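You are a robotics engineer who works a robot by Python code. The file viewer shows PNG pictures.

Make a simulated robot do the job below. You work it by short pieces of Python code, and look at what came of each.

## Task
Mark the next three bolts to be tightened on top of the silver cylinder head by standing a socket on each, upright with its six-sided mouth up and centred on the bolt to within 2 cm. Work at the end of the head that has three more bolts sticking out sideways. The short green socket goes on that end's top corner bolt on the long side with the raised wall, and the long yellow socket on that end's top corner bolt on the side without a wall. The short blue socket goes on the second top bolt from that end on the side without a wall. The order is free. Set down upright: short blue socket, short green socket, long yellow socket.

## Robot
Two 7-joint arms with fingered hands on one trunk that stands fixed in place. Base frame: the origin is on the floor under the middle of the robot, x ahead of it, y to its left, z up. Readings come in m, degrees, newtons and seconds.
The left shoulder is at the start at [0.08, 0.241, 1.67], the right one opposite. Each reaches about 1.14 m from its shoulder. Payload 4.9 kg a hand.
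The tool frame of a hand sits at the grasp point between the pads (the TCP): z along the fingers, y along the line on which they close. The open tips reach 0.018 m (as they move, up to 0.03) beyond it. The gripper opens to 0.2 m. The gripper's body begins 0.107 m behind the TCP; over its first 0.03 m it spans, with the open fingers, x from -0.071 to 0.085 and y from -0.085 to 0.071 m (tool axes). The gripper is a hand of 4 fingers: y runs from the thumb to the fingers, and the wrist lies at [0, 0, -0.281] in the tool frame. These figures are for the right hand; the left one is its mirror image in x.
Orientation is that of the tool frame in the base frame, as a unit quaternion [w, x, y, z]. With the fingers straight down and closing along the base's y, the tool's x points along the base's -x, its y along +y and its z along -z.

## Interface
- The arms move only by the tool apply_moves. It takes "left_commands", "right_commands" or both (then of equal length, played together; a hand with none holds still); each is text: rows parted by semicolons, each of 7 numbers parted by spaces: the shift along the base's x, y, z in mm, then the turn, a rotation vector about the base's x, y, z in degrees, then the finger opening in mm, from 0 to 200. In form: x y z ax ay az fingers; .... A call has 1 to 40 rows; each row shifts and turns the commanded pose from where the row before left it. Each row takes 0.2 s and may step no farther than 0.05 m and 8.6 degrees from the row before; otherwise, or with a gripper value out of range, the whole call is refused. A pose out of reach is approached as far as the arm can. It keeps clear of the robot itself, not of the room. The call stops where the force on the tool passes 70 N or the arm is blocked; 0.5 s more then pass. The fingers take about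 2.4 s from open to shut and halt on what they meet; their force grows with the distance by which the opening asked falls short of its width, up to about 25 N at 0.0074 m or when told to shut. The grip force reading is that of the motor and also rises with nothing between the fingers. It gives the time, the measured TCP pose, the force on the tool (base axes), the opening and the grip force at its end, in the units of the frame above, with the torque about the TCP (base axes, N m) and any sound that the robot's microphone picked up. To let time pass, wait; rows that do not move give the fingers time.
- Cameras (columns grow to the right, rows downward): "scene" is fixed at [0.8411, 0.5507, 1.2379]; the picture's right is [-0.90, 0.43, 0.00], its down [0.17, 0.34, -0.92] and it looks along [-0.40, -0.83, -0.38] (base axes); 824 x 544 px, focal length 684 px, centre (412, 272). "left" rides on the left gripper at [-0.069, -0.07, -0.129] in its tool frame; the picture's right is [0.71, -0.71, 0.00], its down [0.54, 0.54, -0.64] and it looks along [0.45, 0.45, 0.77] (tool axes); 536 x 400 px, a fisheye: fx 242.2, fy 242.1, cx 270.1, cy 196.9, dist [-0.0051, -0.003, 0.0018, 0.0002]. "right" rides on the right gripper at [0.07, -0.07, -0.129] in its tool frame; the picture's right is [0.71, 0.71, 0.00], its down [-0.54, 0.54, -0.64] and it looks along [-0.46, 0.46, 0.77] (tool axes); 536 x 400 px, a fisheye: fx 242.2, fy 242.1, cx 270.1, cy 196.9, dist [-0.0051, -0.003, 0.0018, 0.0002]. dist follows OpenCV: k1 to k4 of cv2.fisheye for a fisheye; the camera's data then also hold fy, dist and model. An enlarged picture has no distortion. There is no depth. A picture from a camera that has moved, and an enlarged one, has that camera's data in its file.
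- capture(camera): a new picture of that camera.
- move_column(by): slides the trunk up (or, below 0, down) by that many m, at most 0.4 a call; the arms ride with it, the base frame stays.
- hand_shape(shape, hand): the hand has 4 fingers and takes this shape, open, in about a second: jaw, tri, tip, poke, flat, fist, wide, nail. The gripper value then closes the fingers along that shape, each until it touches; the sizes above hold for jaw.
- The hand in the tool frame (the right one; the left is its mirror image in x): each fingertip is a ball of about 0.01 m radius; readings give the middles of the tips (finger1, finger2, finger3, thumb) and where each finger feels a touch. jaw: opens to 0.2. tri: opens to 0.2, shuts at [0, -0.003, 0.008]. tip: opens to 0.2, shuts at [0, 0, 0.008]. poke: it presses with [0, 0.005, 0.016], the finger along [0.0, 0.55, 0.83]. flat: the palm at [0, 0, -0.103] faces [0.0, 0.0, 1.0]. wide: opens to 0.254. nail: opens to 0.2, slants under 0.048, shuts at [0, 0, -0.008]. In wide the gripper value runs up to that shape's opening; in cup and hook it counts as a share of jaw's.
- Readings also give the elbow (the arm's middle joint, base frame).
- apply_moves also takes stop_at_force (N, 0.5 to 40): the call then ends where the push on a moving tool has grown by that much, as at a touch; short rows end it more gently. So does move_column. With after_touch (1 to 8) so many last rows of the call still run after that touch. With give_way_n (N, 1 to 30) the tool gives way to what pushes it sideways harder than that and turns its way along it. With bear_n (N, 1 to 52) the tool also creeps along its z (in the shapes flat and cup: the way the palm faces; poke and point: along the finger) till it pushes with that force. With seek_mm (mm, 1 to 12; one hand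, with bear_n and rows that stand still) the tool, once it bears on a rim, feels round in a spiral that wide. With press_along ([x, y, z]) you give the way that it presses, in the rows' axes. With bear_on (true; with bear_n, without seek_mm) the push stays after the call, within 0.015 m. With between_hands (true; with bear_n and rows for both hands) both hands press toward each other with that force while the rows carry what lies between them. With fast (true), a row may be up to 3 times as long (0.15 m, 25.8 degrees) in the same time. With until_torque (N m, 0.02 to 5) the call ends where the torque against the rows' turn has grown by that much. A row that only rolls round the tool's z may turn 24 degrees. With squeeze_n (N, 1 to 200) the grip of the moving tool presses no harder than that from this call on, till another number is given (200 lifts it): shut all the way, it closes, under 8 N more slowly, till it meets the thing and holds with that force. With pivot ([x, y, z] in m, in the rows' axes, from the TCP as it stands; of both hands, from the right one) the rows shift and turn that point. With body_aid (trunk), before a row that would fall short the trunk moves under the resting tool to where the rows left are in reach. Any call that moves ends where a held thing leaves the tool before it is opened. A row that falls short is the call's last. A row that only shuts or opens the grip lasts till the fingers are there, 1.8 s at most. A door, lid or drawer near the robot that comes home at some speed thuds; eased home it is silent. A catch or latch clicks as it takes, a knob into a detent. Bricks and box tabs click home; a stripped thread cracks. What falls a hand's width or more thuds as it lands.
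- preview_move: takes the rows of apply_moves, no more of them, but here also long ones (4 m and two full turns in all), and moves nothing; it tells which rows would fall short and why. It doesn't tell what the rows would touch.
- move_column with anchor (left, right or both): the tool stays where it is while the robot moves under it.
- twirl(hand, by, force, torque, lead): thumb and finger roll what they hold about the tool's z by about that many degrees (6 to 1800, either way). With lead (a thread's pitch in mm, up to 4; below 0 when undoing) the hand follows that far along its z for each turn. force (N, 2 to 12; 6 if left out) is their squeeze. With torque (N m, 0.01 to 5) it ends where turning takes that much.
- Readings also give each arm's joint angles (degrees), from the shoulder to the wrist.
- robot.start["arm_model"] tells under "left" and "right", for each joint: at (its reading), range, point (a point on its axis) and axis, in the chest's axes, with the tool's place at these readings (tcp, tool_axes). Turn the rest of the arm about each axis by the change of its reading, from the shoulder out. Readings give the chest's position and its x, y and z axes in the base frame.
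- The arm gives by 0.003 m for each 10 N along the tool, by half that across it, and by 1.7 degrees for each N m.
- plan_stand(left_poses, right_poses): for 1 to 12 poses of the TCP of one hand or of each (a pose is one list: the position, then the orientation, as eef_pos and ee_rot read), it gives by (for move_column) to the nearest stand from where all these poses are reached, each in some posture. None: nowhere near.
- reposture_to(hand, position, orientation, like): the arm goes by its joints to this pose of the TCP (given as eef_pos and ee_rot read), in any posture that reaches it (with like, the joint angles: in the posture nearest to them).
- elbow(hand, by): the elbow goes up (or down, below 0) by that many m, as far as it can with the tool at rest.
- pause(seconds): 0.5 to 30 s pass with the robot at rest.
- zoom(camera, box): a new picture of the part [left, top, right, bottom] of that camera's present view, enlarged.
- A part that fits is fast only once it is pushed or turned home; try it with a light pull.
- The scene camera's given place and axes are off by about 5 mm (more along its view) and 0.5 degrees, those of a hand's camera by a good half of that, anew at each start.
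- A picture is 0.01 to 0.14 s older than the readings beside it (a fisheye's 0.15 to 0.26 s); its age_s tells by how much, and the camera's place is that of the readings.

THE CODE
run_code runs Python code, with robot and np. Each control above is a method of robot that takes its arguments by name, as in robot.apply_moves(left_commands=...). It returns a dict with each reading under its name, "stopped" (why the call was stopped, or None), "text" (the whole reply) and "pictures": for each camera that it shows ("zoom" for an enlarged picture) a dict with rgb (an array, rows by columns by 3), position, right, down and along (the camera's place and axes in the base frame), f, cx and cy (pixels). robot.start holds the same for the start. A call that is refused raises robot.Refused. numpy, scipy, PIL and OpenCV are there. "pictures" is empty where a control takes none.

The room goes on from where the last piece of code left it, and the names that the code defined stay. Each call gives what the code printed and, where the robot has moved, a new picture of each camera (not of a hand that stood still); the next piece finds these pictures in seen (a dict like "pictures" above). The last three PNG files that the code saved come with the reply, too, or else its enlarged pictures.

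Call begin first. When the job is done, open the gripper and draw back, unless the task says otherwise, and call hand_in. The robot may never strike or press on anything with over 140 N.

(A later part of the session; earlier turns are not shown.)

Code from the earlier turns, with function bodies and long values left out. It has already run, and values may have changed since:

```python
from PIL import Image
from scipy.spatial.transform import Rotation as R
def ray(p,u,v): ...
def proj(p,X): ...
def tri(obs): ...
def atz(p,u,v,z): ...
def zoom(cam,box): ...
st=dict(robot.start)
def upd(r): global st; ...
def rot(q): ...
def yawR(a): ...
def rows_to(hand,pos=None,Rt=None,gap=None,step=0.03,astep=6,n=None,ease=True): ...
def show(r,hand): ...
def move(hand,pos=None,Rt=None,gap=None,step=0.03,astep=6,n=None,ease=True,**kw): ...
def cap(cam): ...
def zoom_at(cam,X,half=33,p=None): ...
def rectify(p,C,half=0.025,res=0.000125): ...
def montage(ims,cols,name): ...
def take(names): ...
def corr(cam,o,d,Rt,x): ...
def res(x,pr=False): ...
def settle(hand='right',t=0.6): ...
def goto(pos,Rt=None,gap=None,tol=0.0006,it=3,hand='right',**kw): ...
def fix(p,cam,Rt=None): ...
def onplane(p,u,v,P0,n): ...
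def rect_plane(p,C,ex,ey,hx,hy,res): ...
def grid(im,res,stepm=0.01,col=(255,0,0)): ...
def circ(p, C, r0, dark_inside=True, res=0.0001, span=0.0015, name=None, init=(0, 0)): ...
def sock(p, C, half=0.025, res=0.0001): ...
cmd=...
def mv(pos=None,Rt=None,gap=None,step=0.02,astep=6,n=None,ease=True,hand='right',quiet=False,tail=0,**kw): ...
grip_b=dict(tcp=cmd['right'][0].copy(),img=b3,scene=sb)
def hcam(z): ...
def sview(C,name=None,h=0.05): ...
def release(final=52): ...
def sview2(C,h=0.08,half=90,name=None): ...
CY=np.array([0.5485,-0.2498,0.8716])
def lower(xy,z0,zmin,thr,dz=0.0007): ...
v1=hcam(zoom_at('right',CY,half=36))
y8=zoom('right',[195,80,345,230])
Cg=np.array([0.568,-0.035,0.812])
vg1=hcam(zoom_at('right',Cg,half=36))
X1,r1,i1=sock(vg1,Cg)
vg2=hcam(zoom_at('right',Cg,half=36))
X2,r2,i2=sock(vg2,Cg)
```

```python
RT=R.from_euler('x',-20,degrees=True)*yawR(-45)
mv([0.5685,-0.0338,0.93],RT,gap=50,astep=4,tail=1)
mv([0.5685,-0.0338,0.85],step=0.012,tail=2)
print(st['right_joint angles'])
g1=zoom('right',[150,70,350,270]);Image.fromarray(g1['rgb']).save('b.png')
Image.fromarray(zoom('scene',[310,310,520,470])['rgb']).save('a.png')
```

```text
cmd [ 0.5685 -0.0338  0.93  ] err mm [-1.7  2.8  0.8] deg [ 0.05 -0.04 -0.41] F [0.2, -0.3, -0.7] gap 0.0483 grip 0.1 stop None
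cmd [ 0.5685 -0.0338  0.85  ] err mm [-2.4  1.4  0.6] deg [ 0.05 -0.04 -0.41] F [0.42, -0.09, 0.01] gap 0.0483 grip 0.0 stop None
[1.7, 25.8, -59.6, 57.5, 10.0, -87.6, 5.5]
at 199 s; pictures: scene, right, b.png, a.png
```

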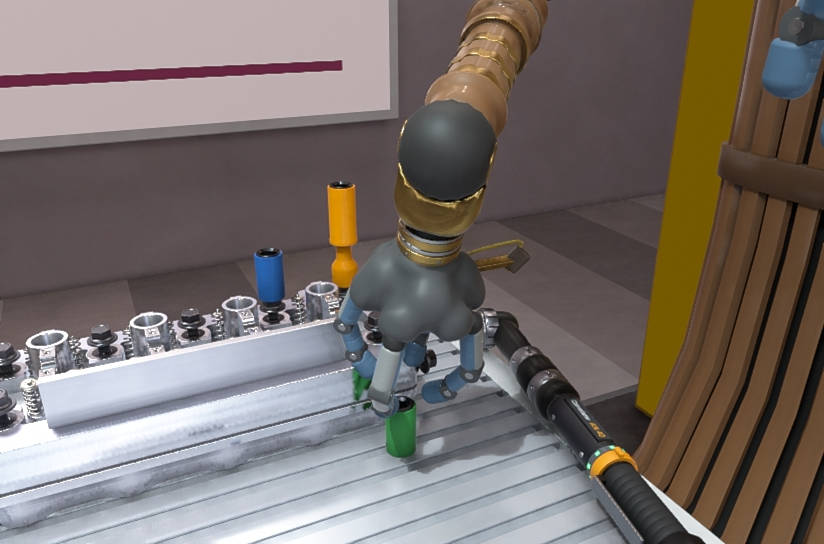

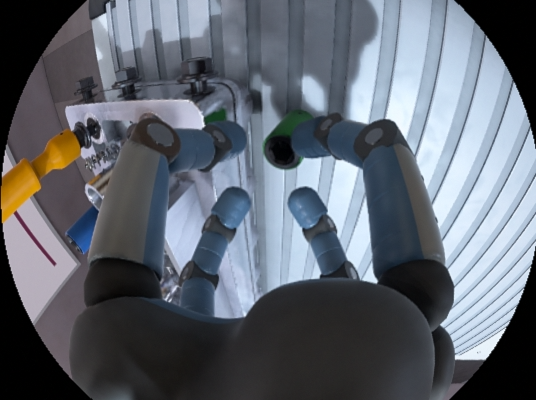

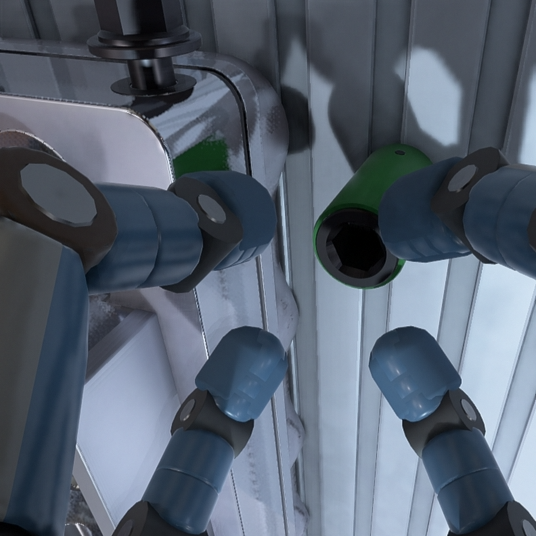

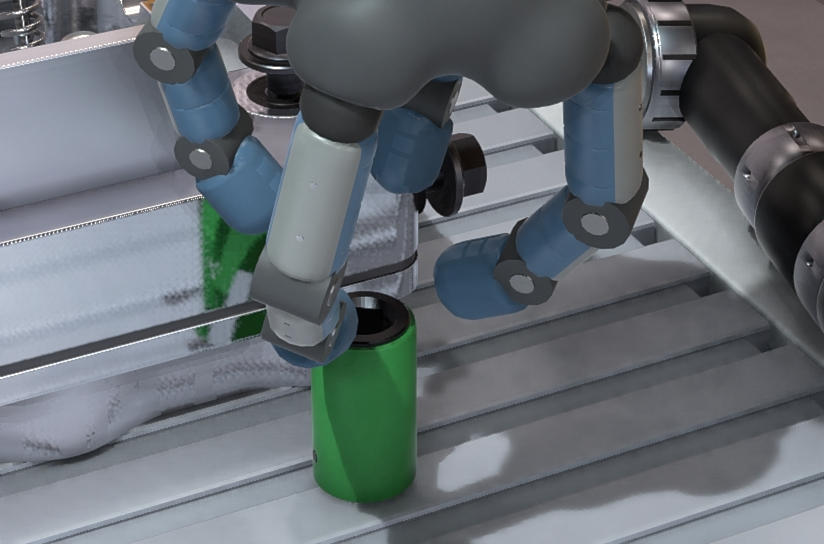

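```python
mv([0.5685,-0.0338,0.8005],step=0.004,stop_at_force=3,tail=3)
print(st['right_joint angles'],st['right_fingertips'])
g1=zoom('right',[170,80,350,260]);Image.fromarray(g1['rgb']).save('b.png')
Image.fromarray(zoom('scene',[320,350,500,470])['rgb']).save('a.png')
print(sock(hcam(g1),Cg)[:2])
```

```text
cmd [ 0.5685 -0.0338  0.8005] err mm [-1.7  1.3 -0.4] deg [ 0.05 -0.04 -0.41] F [0.23, 0.19, -0.16] gap 0.0483 grip 0.1 stop None
[-6.2, 28.8, -57.3, 43.4, 13.4, -77.6, 6.8] [[0.0347, 0.0007, 0.0089], [-0.0006, 0.0346, 0.008], [-0.0334, 0.0004, 0.0079], [0.0002, -0.0362, 0.0091]]
(array([ 0.56509986, -0.03525192,  0.812     ]), np.float64(0.015161453150696887))
at 203 s; pictures: scene, right, b.png, a.png
```

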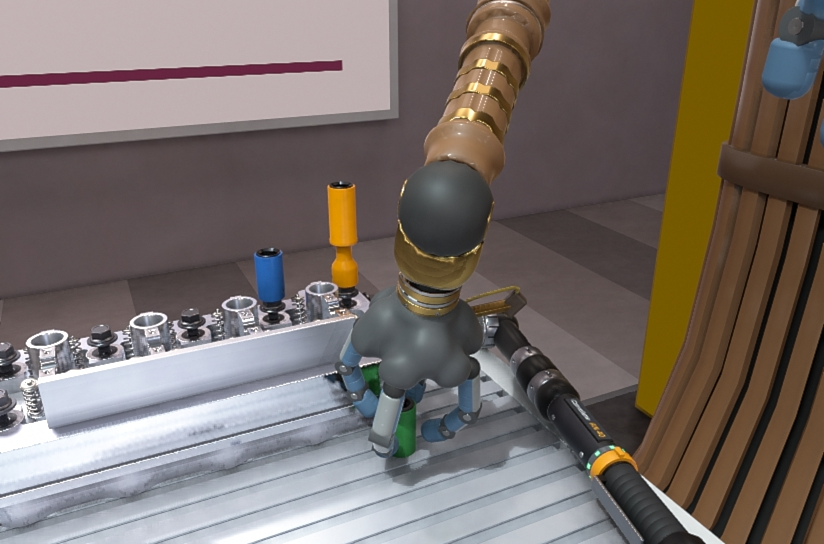

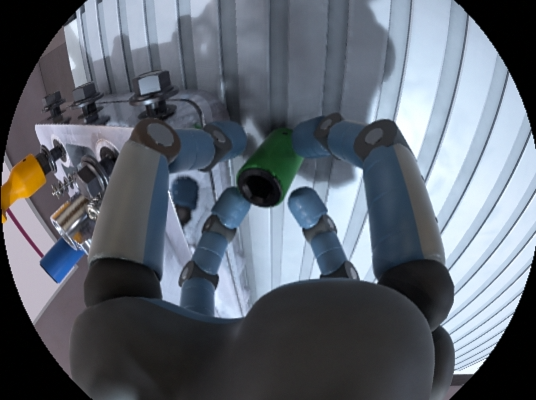

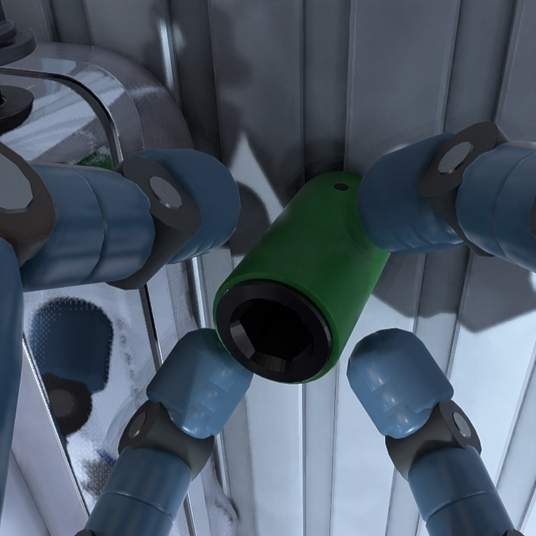

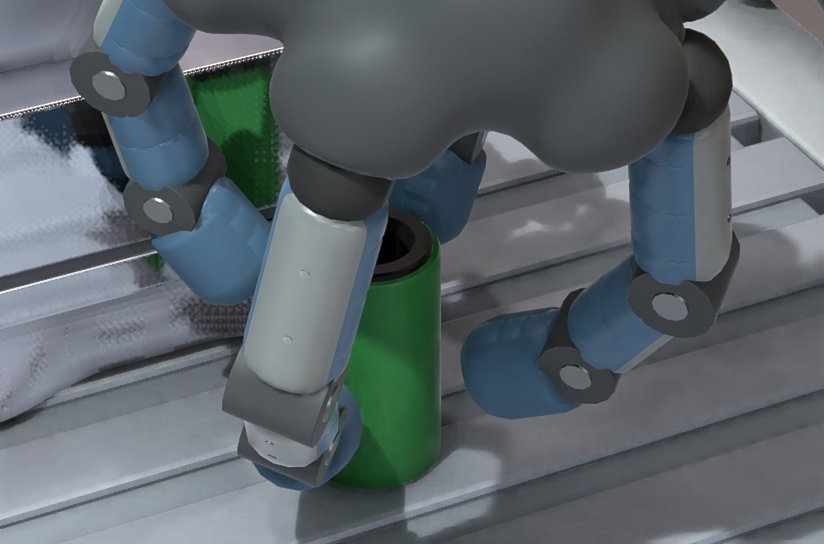

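```python
mv([0.5685,-0.0332,0.8005],n=1,tail=1)
mv(gap=43,n=1,tail=1,squeeze_n=5)
mv(gap=0,n=1,tail=3,squeeze_n=5)
print(st['right_fingertips'])
g2=zoom('right',[170,80,350,260])
mv(gap=0,n=1,tail=3,squeeze_n=8)
g3=zoom('right',[170,80,350,260])
montage([g1['rgb'],g2['rgb'],g3['rgb']],3,'m.png')
Image.fromarray(zoom('scene',[320,350,500,470])['rgb']).save('a.png')
```

```text
cmd [ 0.5685 -0.0332  0.8005] err mm [-1.9  1.9  0. ] deg [ 0.05 -0.04 -0.41] F [-0.1, -0.1, 0.2] gap 0.0483 grip 0.0 stop None
cmd [ 0.5685 -0.0332  0.8005] err mm [-1.9  1.9  0. ] deg [ 0.05 -0.04 -0.41] F [-0.06, 0.04, -0.3] gap 0.043 grip 0.1 stop None
cmd [ 0.5685 -0.0332  0.8005] err mm [-1.9  1.7 -0.1] deg [ 0.05 -0.04 -0.41] F [0.1, -0.29, 0.4] gap 0.0321 grip 3.5 stop None
    ['right_touch: [[0.0175, -0.0004, 0.0098], [-0.0002, 0.018, 0.0099], [-0.0179, 0.0004, 0.0066], [-0.0013, -0.0192, 0.0074]]']
[[0.0263, 0.0, 0.0081], [-0.0002, 0.0252, 0.0081], [-0.0251, 0.0003, 0.0091], [-0.0006, -0.0263, 0.0085]]
cmd [ 0.5685 -0.0332  0.8005] err mm [-1.9  1.9 -0.2] deg [ 0.12  0.07 -0.39] F [0.25, -0.28, 0.01] gap 0.0324 grip 5.5 stop None
    ['right_touch: [[0.0173, -0.0002, 0.01], [0.0003, 0.0172, 0.01], [-0.0176, 0.0007, 0.0067], [-0.0012, -0.02, 0.007]]']
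at 207 s; pictures: scene, right, m.png, a.png
```

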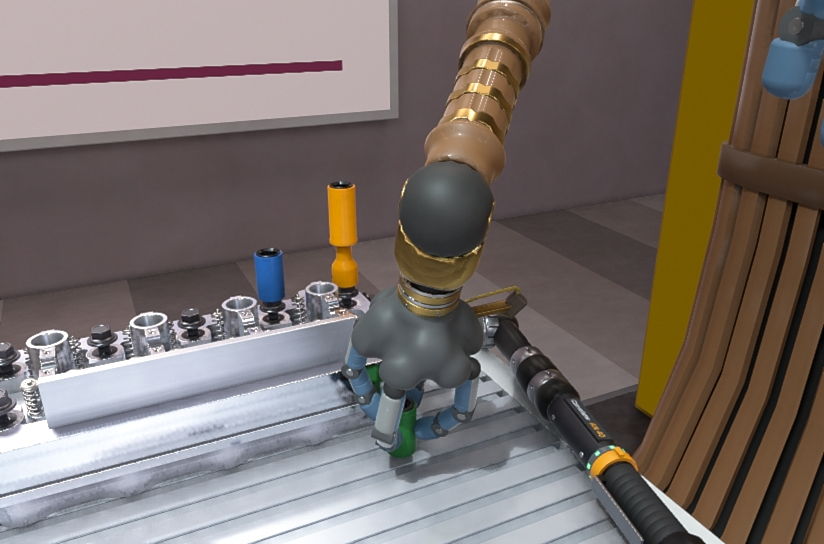

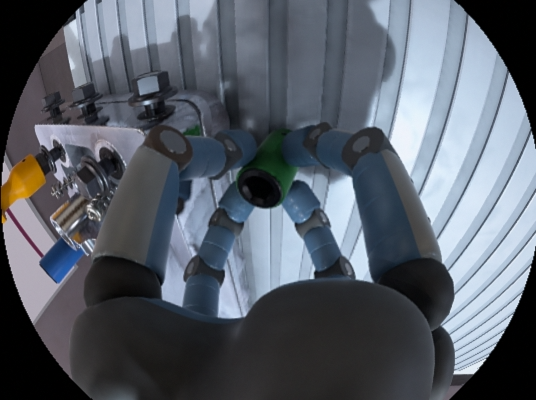

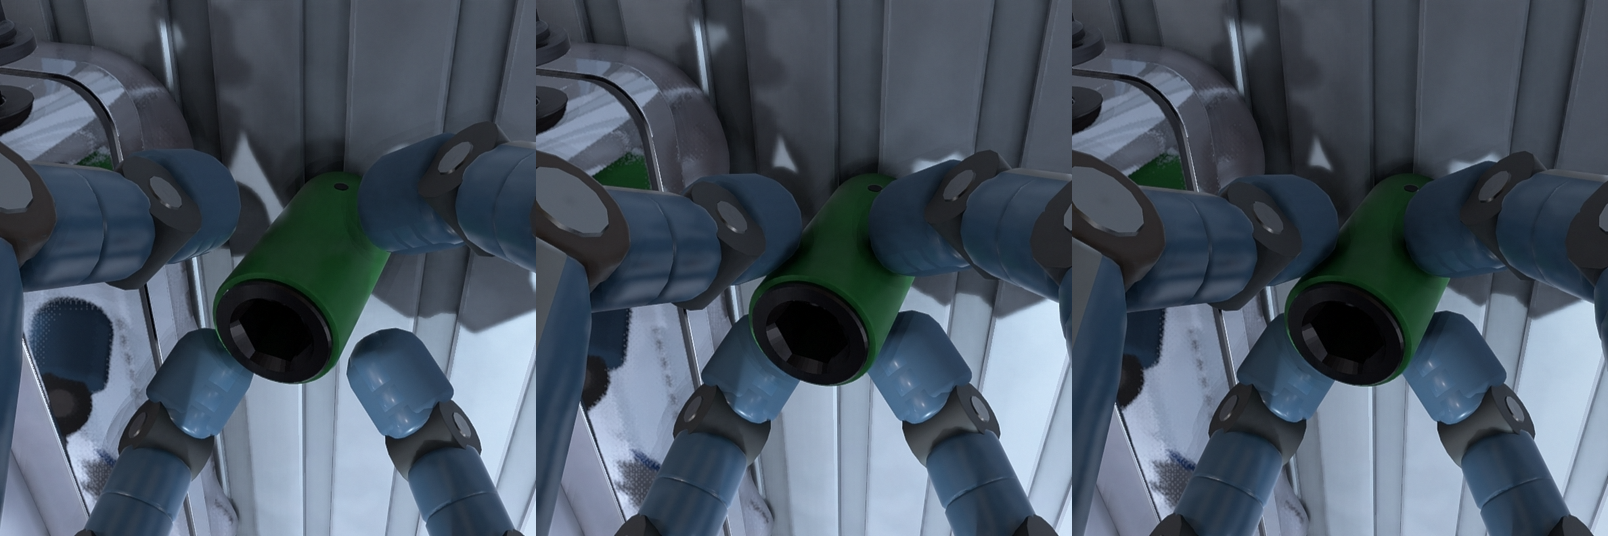

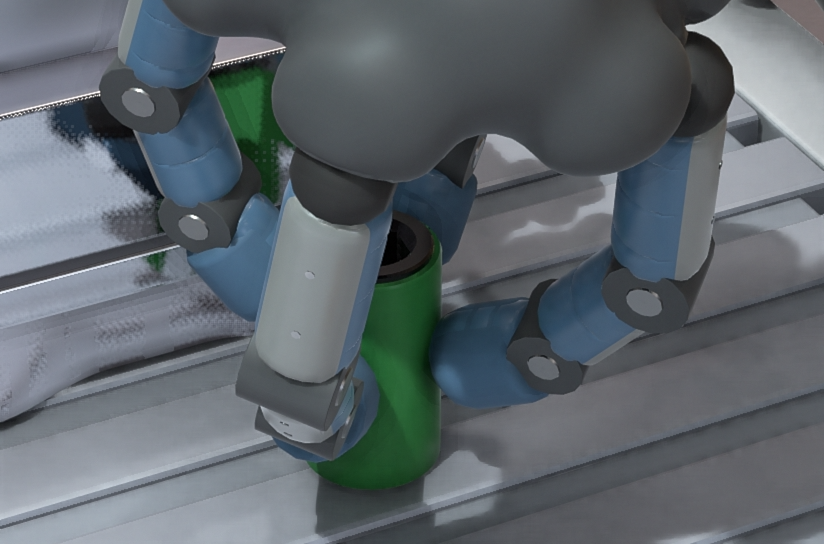

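```python
mv([0.5685,-0.0332,0.8075],step=0.004,tail=3)
g4=zoom('right',[170,80,350,260])
mv([0.5685,0.0068,0.8075],step=0.008,tail=3)
g5=zoom('right',[170,80,350,260])
montage([g3['rgb'],g4['rgb'],g5['rgb']],3,'m.png')
Image.fromarray(zoom('scene',[330,360,510,480])['rgb']).save('a.png')
```

```text
cmd [ 0.5685 -0.0332  0.8075] err mm [-1.6  2.4  0.4] deg [ 0.12  0.07 -0.39] F [0.04, 0.05, -1.64] gap 0.0322 grip 7.8 stop None
    ['right_touch: [[0.0183, 0.0003, 0.0085], [0.0002, 0.0171, 0.0089], [-0.0179, 0.0006, 0.0074], [-0.0008, -0.019, 0.006]]']
cmd [0.5685 0.0068 0.8075] err mm [-1.6  2.1 -0.3] deg [ 0.05 -0.04 -0.41] F [0.04, -0.16, -1.98] gap 0.0322 grip 8.1 stop None
    ['right_touch: [[0.0182, -0.0002, 0.0089], [-0.0002, 0.0174, 0.0087], [-0.0176, 0.0001, 0.0073], [-0.0012, -0.019, 0.0065]]']
at 210 s; pictures: scene, right, m.png, a.png
```

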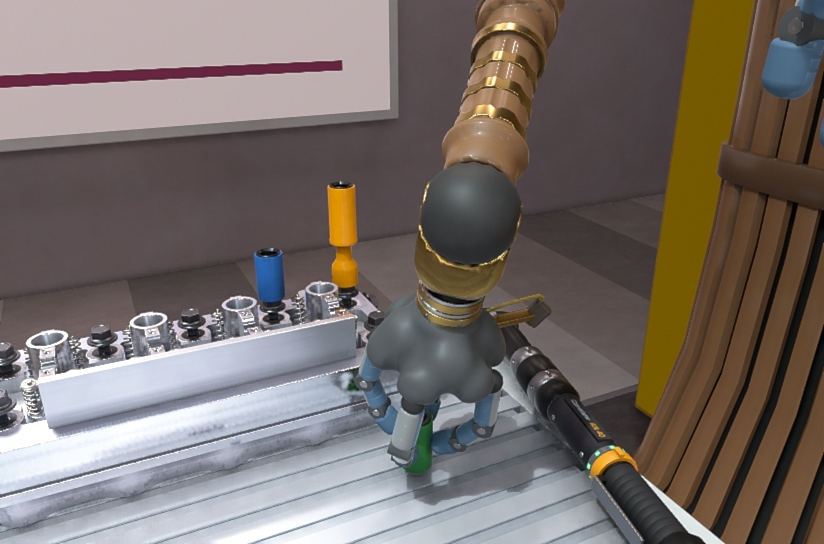

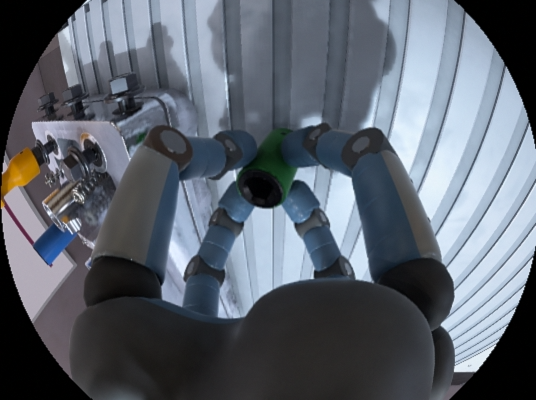

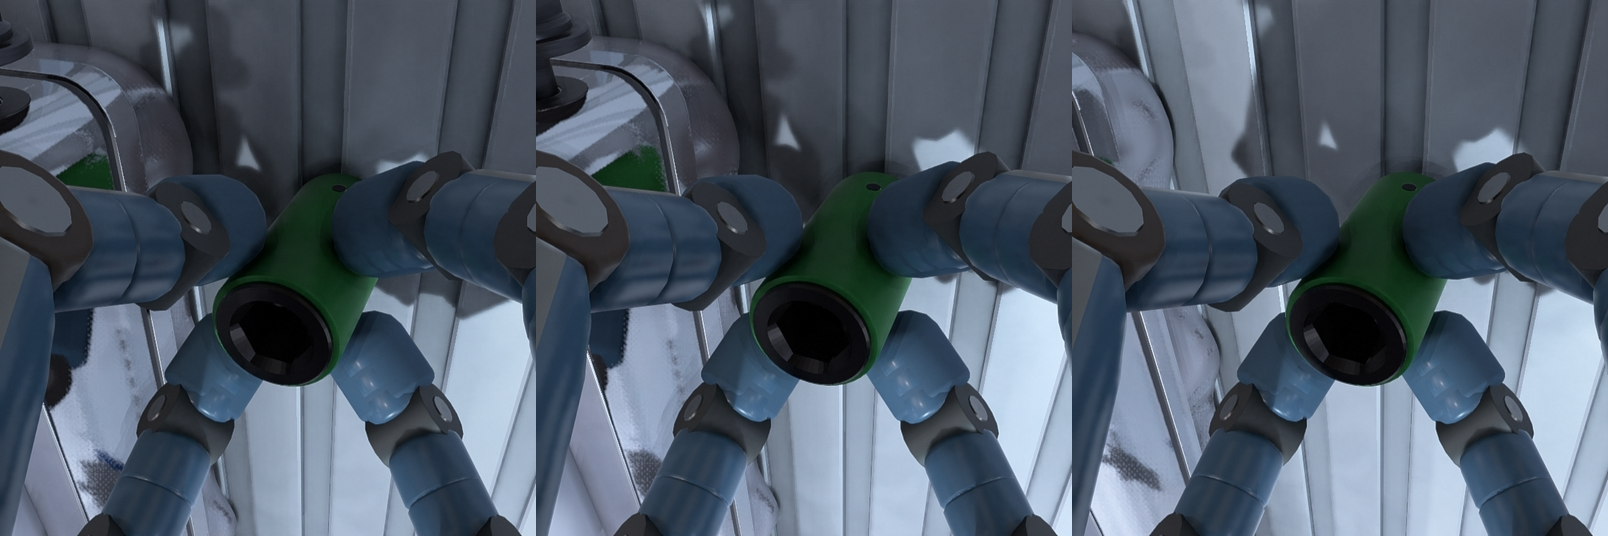

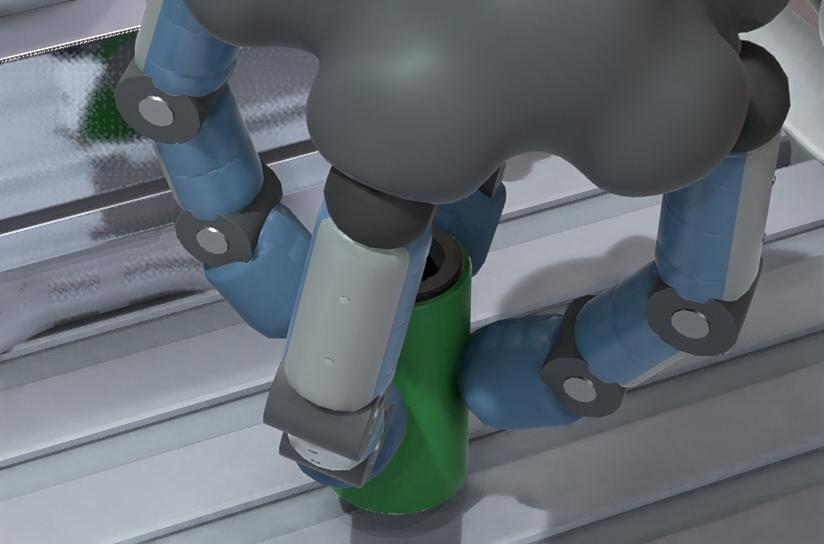

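```python
lower([0.5685,0.0068],0.8025,0.796,-0.4)
mv(gap=0,n=1,tail=2,squeeze_n=3)
for g in (38,44,56): mv(gap=g,n=1,tail=2)
mv([0.5685,0.0068,0.86],step=0.008)
mv([0.5685,0.0040,0.87],yawR(-45),astep=4,tail=3)
Cg=np.array([0.5685,0.004,0.812])
vg1=hcam(zoom_at('right',Cg,half=45));X1,r1,i1=sock(vg1,Cg);print(X1,r1)
Image.fromarray(i1).save('b.png')
sview([0.5685,0.004,0.80],'a.png');
```

```text
cmd [0.5685 0.0068 0.8025] err mm [-1.7  2.9 -0.6] deg [ 0.12  0.07 -0.39] F [0.02, 0.16, -1.79] gap 0.0322 grip 8.4 stop None
    ['right_touch: [[0.0185, -0.0003, 0.0088], [-0.0008, 0.0172, 0.0092], [-0.0187, 0.0002, 0.0076], [-0.0011, -0.0194, 0.0055]]']
0.8018 [0.07, 0.02, -1.84] [-0.01, -0.01, 0.01] None
0.8011 [0.19, -0.43, -1.94] [0.0, 0.02, 0.0] None
0.8004 [0.25, -0.06, -1.52] [0.02, -0.01, -0.01] None
0.7997 [0.27, -0.31, -0.87] [0.01, -0.01, 0.0] None
0.799 [0.03, -0.88, 1.0] [-0.02, 0.01, -0.01] None
cmd [0.5685 0.0068 0.799 ] err mm [-2.2  2.5  0.9] deg [ 0.12  0.07 -0.39] F [-0.1, -0.87, 1.16] gap 0.0324 grip 2.8 stop None
    ['right_touch: [[0.0183, -0.0004, 0.0081], [0.0006, 0.0172, 0.0101], [-0.0179, -0.0012, 0.007], [-0.0005, -0.0194, 0.0064]]']
cmd [0.5685 0.0068 0.799 ] err mm [-2.   1.8  0.3] deg [ 0.05 -0.04 -0.41] F [0.05, -0.31, 0.37] gap 0.037 grip 0.0 stop None
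cmd [0.5685 0.0068 0.799 ] err mm [-2.   1.8  0.4] deg [ 0.05 -0.04 -0.41] F [0.17, -0.07, -0.12] gap 0.043 grip 0.1 stop None
cmd [0.5685 0.0068 0.799 ] err mm [-2.   1.8  0.4] deg [ 0.05 -0.04 -0.41] F [-0.04, 0.01, -0.19] gap 0.0541 grip 0.0 stop None
cmd [0.5685 0.0068 0.86  ] err mm [-2.4  1.6 -0.5] deg [ 0.12  0.07 -0.39] F [-1.0, 0.4, -0.6] gap 0.054 grip 0.0 stop None
cmd [0.5685 0.004  0.87  ] err mm [-1.6  1.6  1. ] deg [ 0.    0.   -0.18] F [-0.03, -0.02, -0.2] gap 0.054 grip 0.0 stop None
[0.56627206 0.00309599 0.812     ] 0.015247180450311681
at 225 s; pictures: scene, right, b.png, a.png
```

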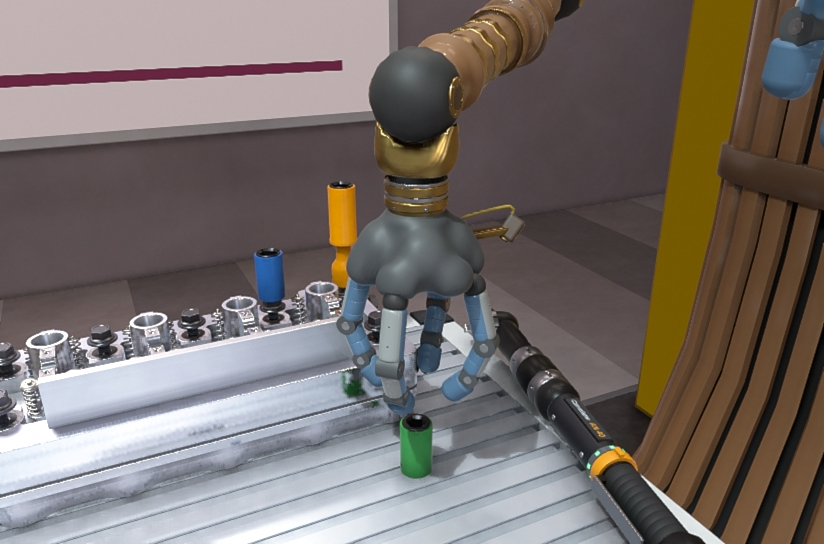

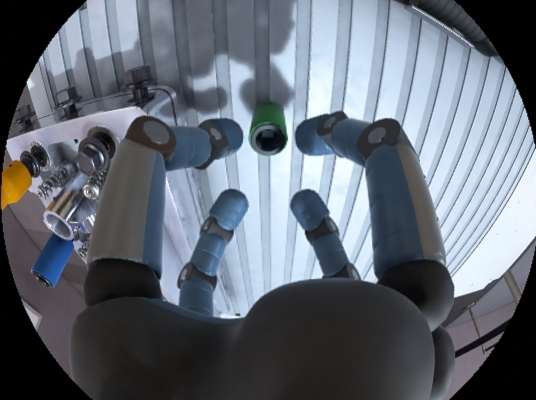

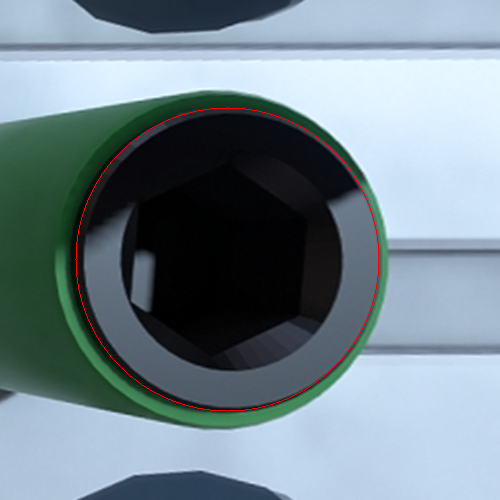

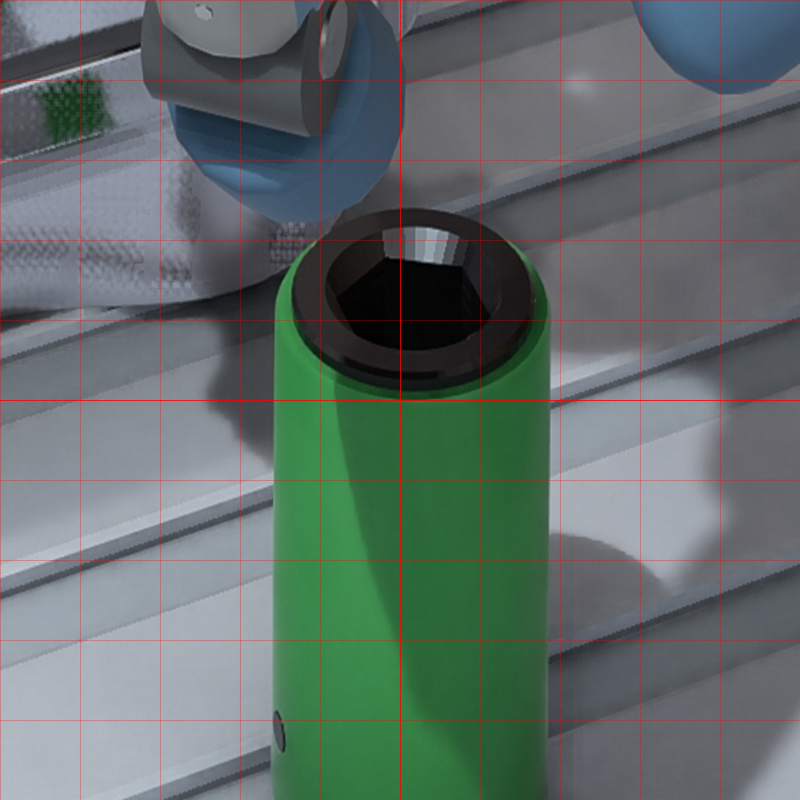

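```python
mv([0.5685,0.0030,0.84],step=0.01)
mv([0.5685,0.0030,0.806],step=0.005,stop_at_force=3,tail=3)
g6=zoom('right',[195,100,345,250])
montage([grip_b['img']['rgb'],g6['rgb']],2,'m.png')
sview(cmd['right'][0]+[0,0,-0.02],'a.png');
```

```text
cmd [0.5685 0.003  0.84  ] err mm [-1.7  1.9  0.5] deg [ 0.    0.   -0.18] F [0.0, -0.4, -0.2] gap 0.054 grip 0.1 stop None
cmd [0.5685 0.003  0.806 ] err mm [-1.4  2.1  1.3] deg [ 0.    0.   -0.18] F [0.29, 0.43, -0.07] gap 0.054 grip 0.1 stop None
at 230 s; pictures: scene, right, m.png, a.png
```

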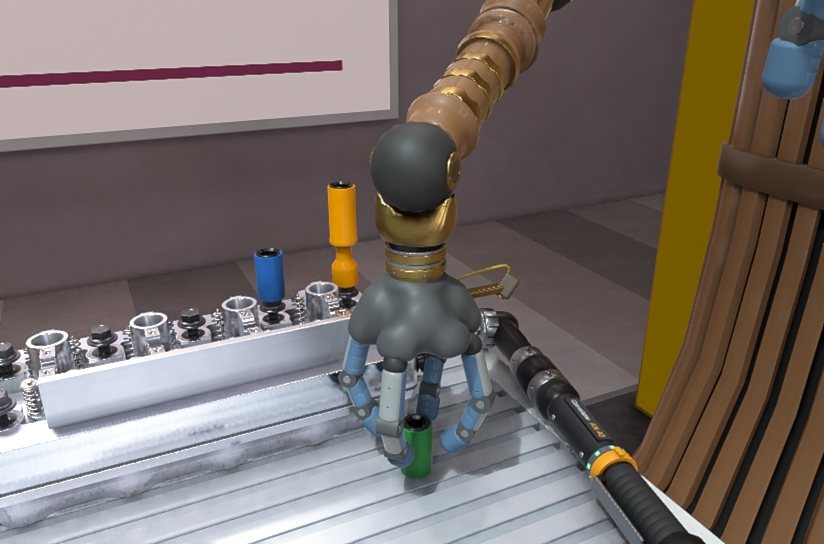

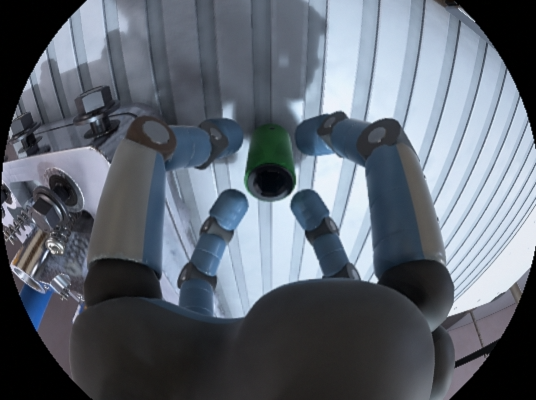

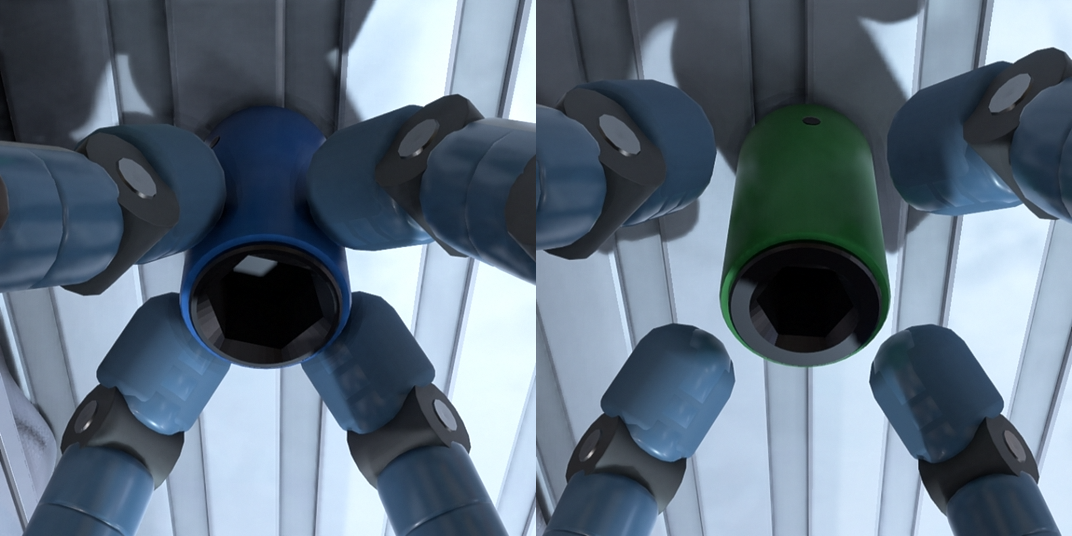

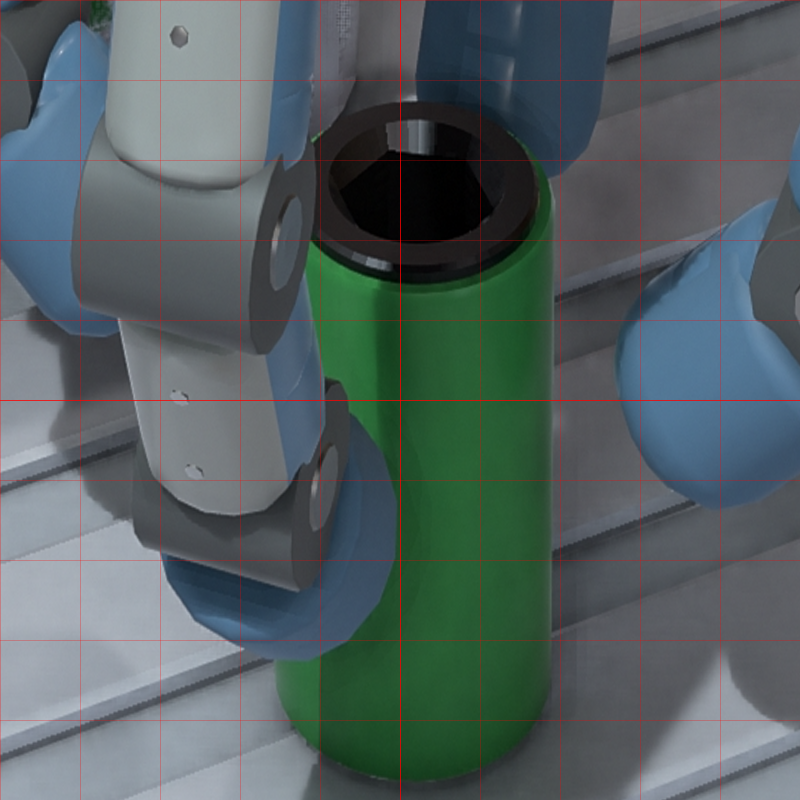

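```python
mv([0.5681,0.0036,0.806],n=1,tail=1)
mv(gap=41,n=1,tail=1,squeeze_n=5)
mv(gap=0,n=1,tail=3,squeeze_n=5)
print(st['right_fingertips'])
g7=zoom('right',[195,100,345,250])
mv(gap=0,n=1,tail=3,squeeze_n=11)
mv([0.5681,0.0036,0.82],step=0.004,tail=3)
assert st['right_mean force'][2]<-1.1
mv([0.5681,0.0036,1.0],step=0.015)
mv([0.549,-0.1433,1.0],step=0.012,tail=3)
g8=zoom('right',[195,100,345,250])
CG=np.array([0.549,-0.1433,0.8716])
v1=hcam(zoom_at('right',CG,half=36));i1=grid(rectify(v1,CG,0.025,0.0001),0.0001,0.005)
montage([g7['rgb'],g8['rgb'],i1],3,'m.png')
```

```text
cmd [0.5681 0.0036 0.806 ] err mm [-1.1  1.3  1. ] deg [ 0.    0.   -0.18] F [-0.3, 0.1, 0.0] gap 0.054 grip 0.1 stop None
cmd [0.5681 0.0036 0.806 ] err mm [-1.   1.3  1.1] deg [ 0.    0.   -0.18] F [0.07, 0.2, 0.11] gap 0.0406 grip 0.0 stop None
cmd [0.5681 0.0036 0.806 ] err mm [-1.1  1.2  0.8] deg [ 0.    0.   -0.18] F [0.07, -0.07, 0.31] gap 0.0316 grip 5.2 stop None
    ['right_touch: [[0.0169, -0.0003, 0.008], [-0.0005, 0.0164, 0.0079], [-0.0166, 0.0002, 0.0083], [0.0, -0.0181, 0.0077]]']
[[0.0248, -0.0005, 0.0082], [-0.0004, 0.0249, 0.0082], [-0.0249, -0.0003, 0.0077], [0.0004, -0.0254, 0.008]]
cmd [0.5681 0.0036 0.806 ] err mm [-1.1  1.3  0.7] deg [-0.11  0.04 -0.18] F [-0.05, -0.1, -0.3] gap 0.0306 grip 11.0 stop None
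    ['right_touch: [[0.0175, 0.0005, 0.0068], [0.0002, 0.0188, 0.0082], [-0.0171, -0.0001, 0.0077], [-0.0004, -0.0169, 0.0076]]']
cmd [0.5681 0.0036 0.82  ] err mm [-2.5  2.1  0.1] deg [ 0.    0.   -0.18] F [0.11, 0.16, -1.96] gap 0.0312 grip 11.6 stop None
    ['right_touch: [[0.0177, 0.0006, 0.0081], [-0.0001, 0.0168, 0.0076], [-0.0169, 0.0019, 0.0079], [0.0, -0.0174, 0.0077]]']
cmd [0.5681 0.0036 1.    ] err mm [-1.3  2.   0.5] deg [ 0.    0.   -0.18] F [-0.7, 0.2, -1.9] gap 0.0313 grip 10.8 stop None
    ['right_touch: [[0.018, 0.0013, 0.007], [0.0017, 0.0177, 0.0083], [-0.017, 0.0008, 0.0075], [-0.0008, -0.0173, 0.0071]]']
cmd [ 0.549  -0.1433  1.    ] err mm [-3.1  1.7  0.7] deg [ 0.    0.   -0.18] F [-0.04, 0.17, -1.99] gap 0.0312 grip 10.9 stop None
    ['right_touch: [[0.0168, 0.001, 0.0086], [-0.0005, 0.0181, 0.0077], [-0.0165, 0.0011, 0.0082], [0.0, -0.0171, 0.0069]]']
at 244 s; pictures: scene, right, m.png
```

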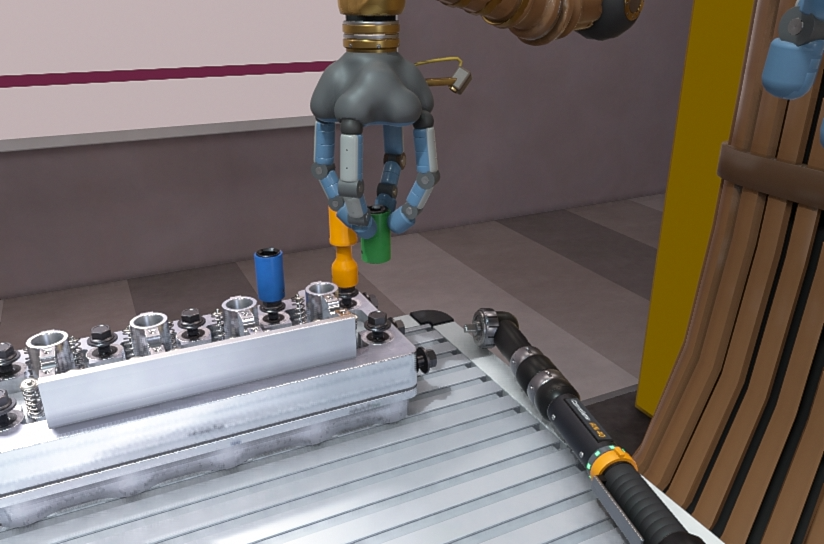

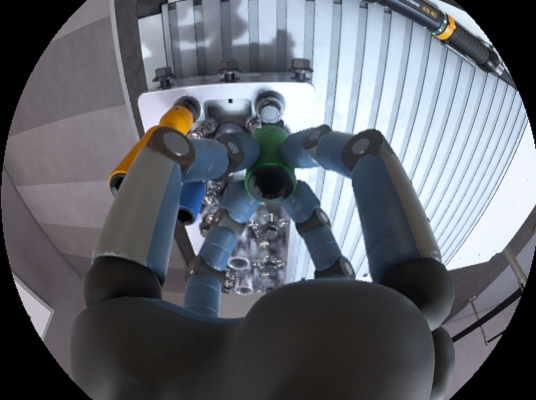

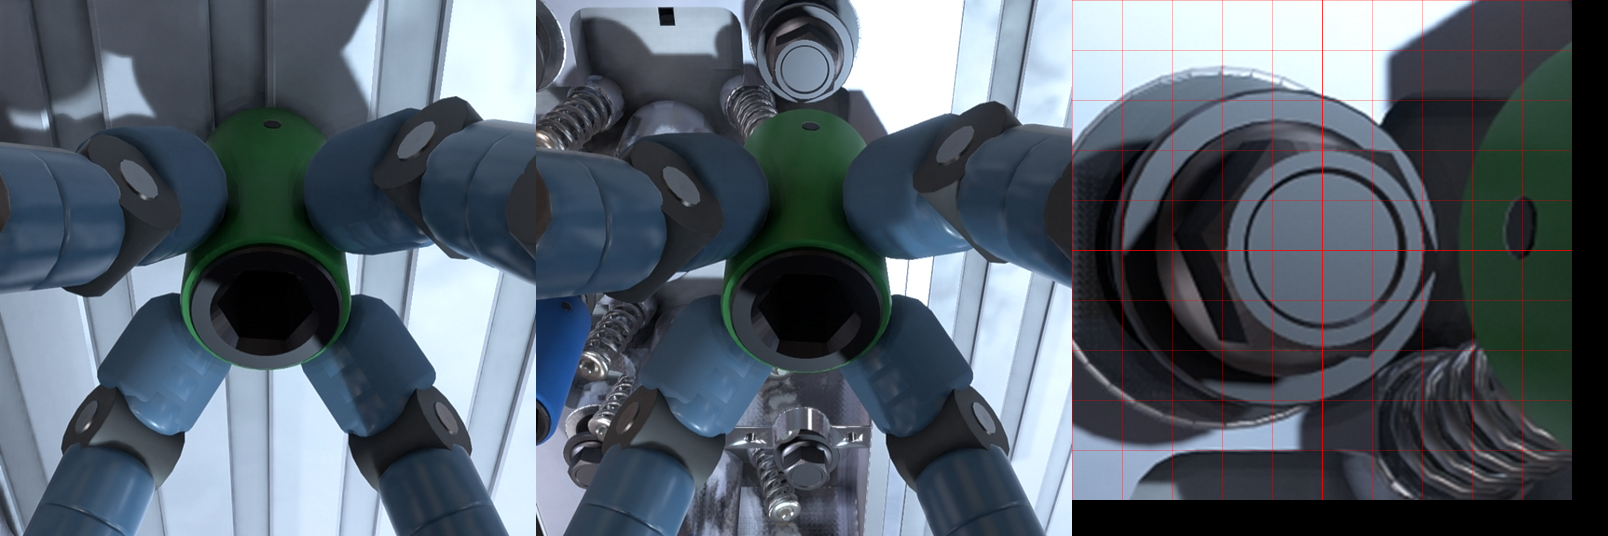

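```python
mv([0.5494,-0.1435,0.938],step=0.008,tail=3)
sview([0.549,-0.1433,0.895],'a.png')
v1=hcam(zoom_at('right',CG,half=36));Image.fromarray(grid(rectify(v1,CG,0.025,0.0001),0.0001,0.005)).save('b.png')
```

```text
cmd [ 0.5494 -0.1435  0.938 ] err mm [-1.9  1.1 -0.2] deg [ 0.    0.   -0.18] F [-0.31, -0.16, -1.84] gap 0.0317 grip 10.8 stop None
    ['right_touch: [[0.0174, 0.0002, 0.0079], [-0.0002, 0.0183, 0.008], [-0.0164, 0.0013, 0.0079], [0.0007, -0.0177, 0.0071]]']
at 247 s; pictures: scene, right, a.png, b.png
```

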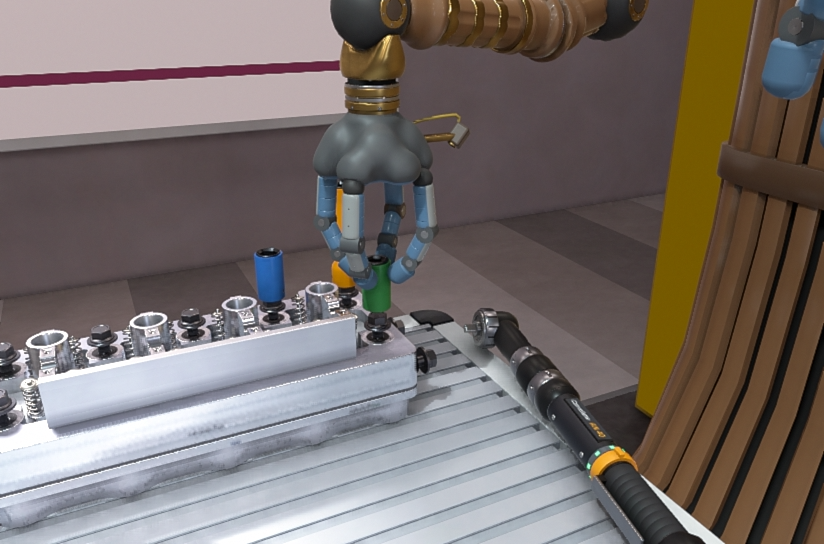

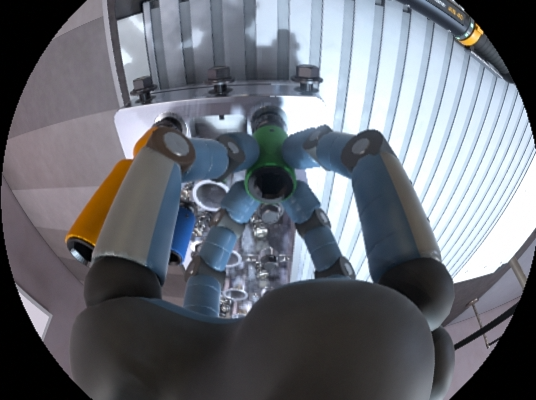

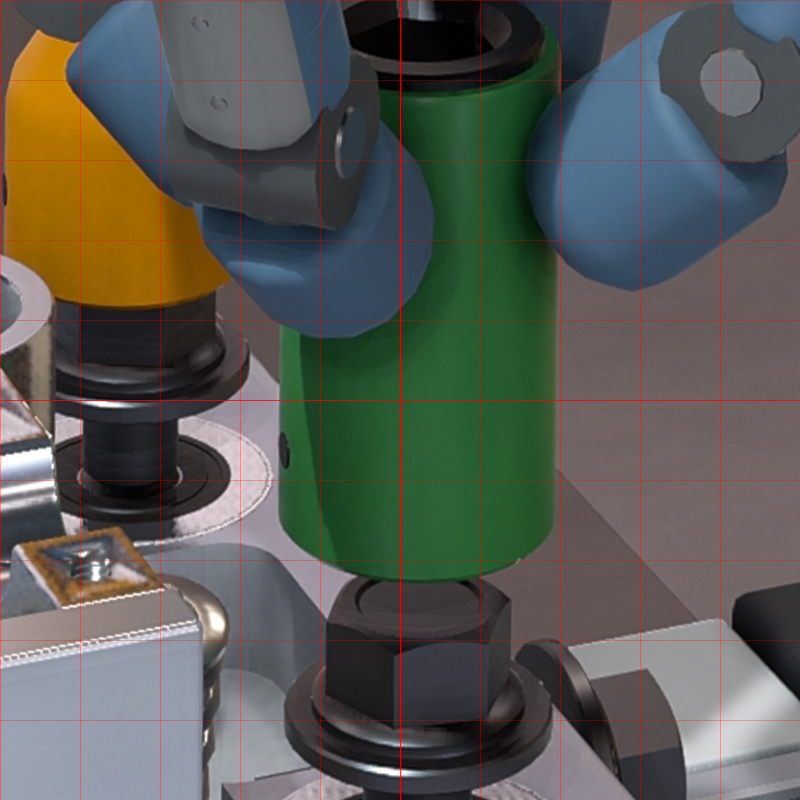

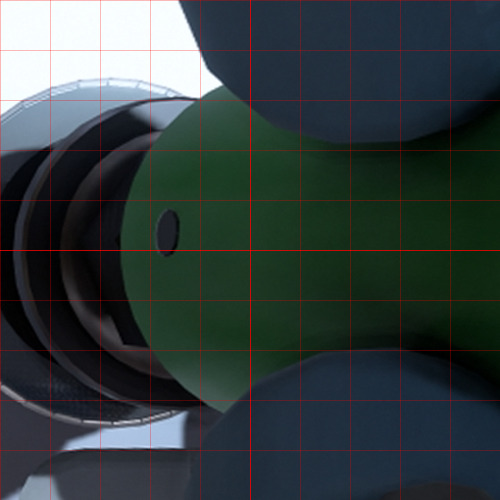

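```python
lower([0.5491,-0.1439],0.930,0.921,-0.4)
assert st['right_mean force'][2]>-0.6
mv(gap=0,n=1,tail=3,squeeze_n=3)
for g in (37,41,46,53): mv(gap=g,n=1,tail=2)
settle(t=1.0)
sview([0.549,-0.1433,0.895],'a.png')
Image.fromarray(zoom('right',[195,80,345,230])['rgb']).save('b.png')
```

```text
cmd [ 0.5491 -0.1439  0.93  ] err mm [-3.6  2.1  1.2] deg [ 0.    0.   -0.18] F [0.1, 0.07, -1.79] gap 0.0313 grip 11.2 stop None
    ['right_touch: [[0.017, 0.0009, 0.008], [0.0005, 0.0181, 0.0069], [-0.0177, 0.0009, 0.0077], [0.0001, -0.017, 0.007]]']
0.9293 [-0.52, -0.13, -2.21] [0.01, 0.03, 0.0] None
0.9286 [0.23, 0.01, -2.07] [0.01, 0.0, -0.03] None
0.9279 [0.08, 0.12, -0.98] [-0.03, 0.02, -0.01] None
0.9272 [-0.08, -0.02, -0.82] [0.0, -0.03, -0.02] None
0.9265 [0.49, -0.1, 1.81] [0.03, -0.03, -0.03] None
cmd [ 0.5491 -0.1439  0.9265] err mm [-2.5 -0.1  0.2] deg [ 0.    0.   -0.18] F [0.51, 0.26, 1.8] gap 0.0317 grip 2.9 stop None
    ['right_touch: [[0.0171, 0.001, 0.0081], [0.0001, 0.0178, 0.0083], [-0.0173, 0.0004, 0.008], [0.0001, -0.0165, 0.0077]]']
cmd [ 0.5491 -0.1439  0.9265] err mm [-2.1  0.4  0.7] deg [ 0.    0.   -0.18] F [0.05, 0.01, -0.49] gap 0.0366 grip 0.0 stop None
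cmd [ 0.5491 -0.1439  0.9265] err mm [-2.1  0.4  0.7] deg [ 0.    0.   -0.18] F [-0.19, 0.06, -0.04] gap 0.0412 grip 0.0 stop None
cmd [ 0.5491 -0.1439  0.9265] err mm [-2.1  0.4  0.7] deg [ 0.    0.   -0.18] F [0.19, -0.04, 0.23] gap 0.0452 grip 0.1 stop None
cmd [ 0.5491 -0.1439  0.9265] err mm [-2.1  0.4  0.6] deg [ 0.    0.   -0.18] F [0.28, 0.06, 0.04] gap 0.0525 grip 0.0 stop None
at 260 s; pictures: scene, right, a.png, b.png
```

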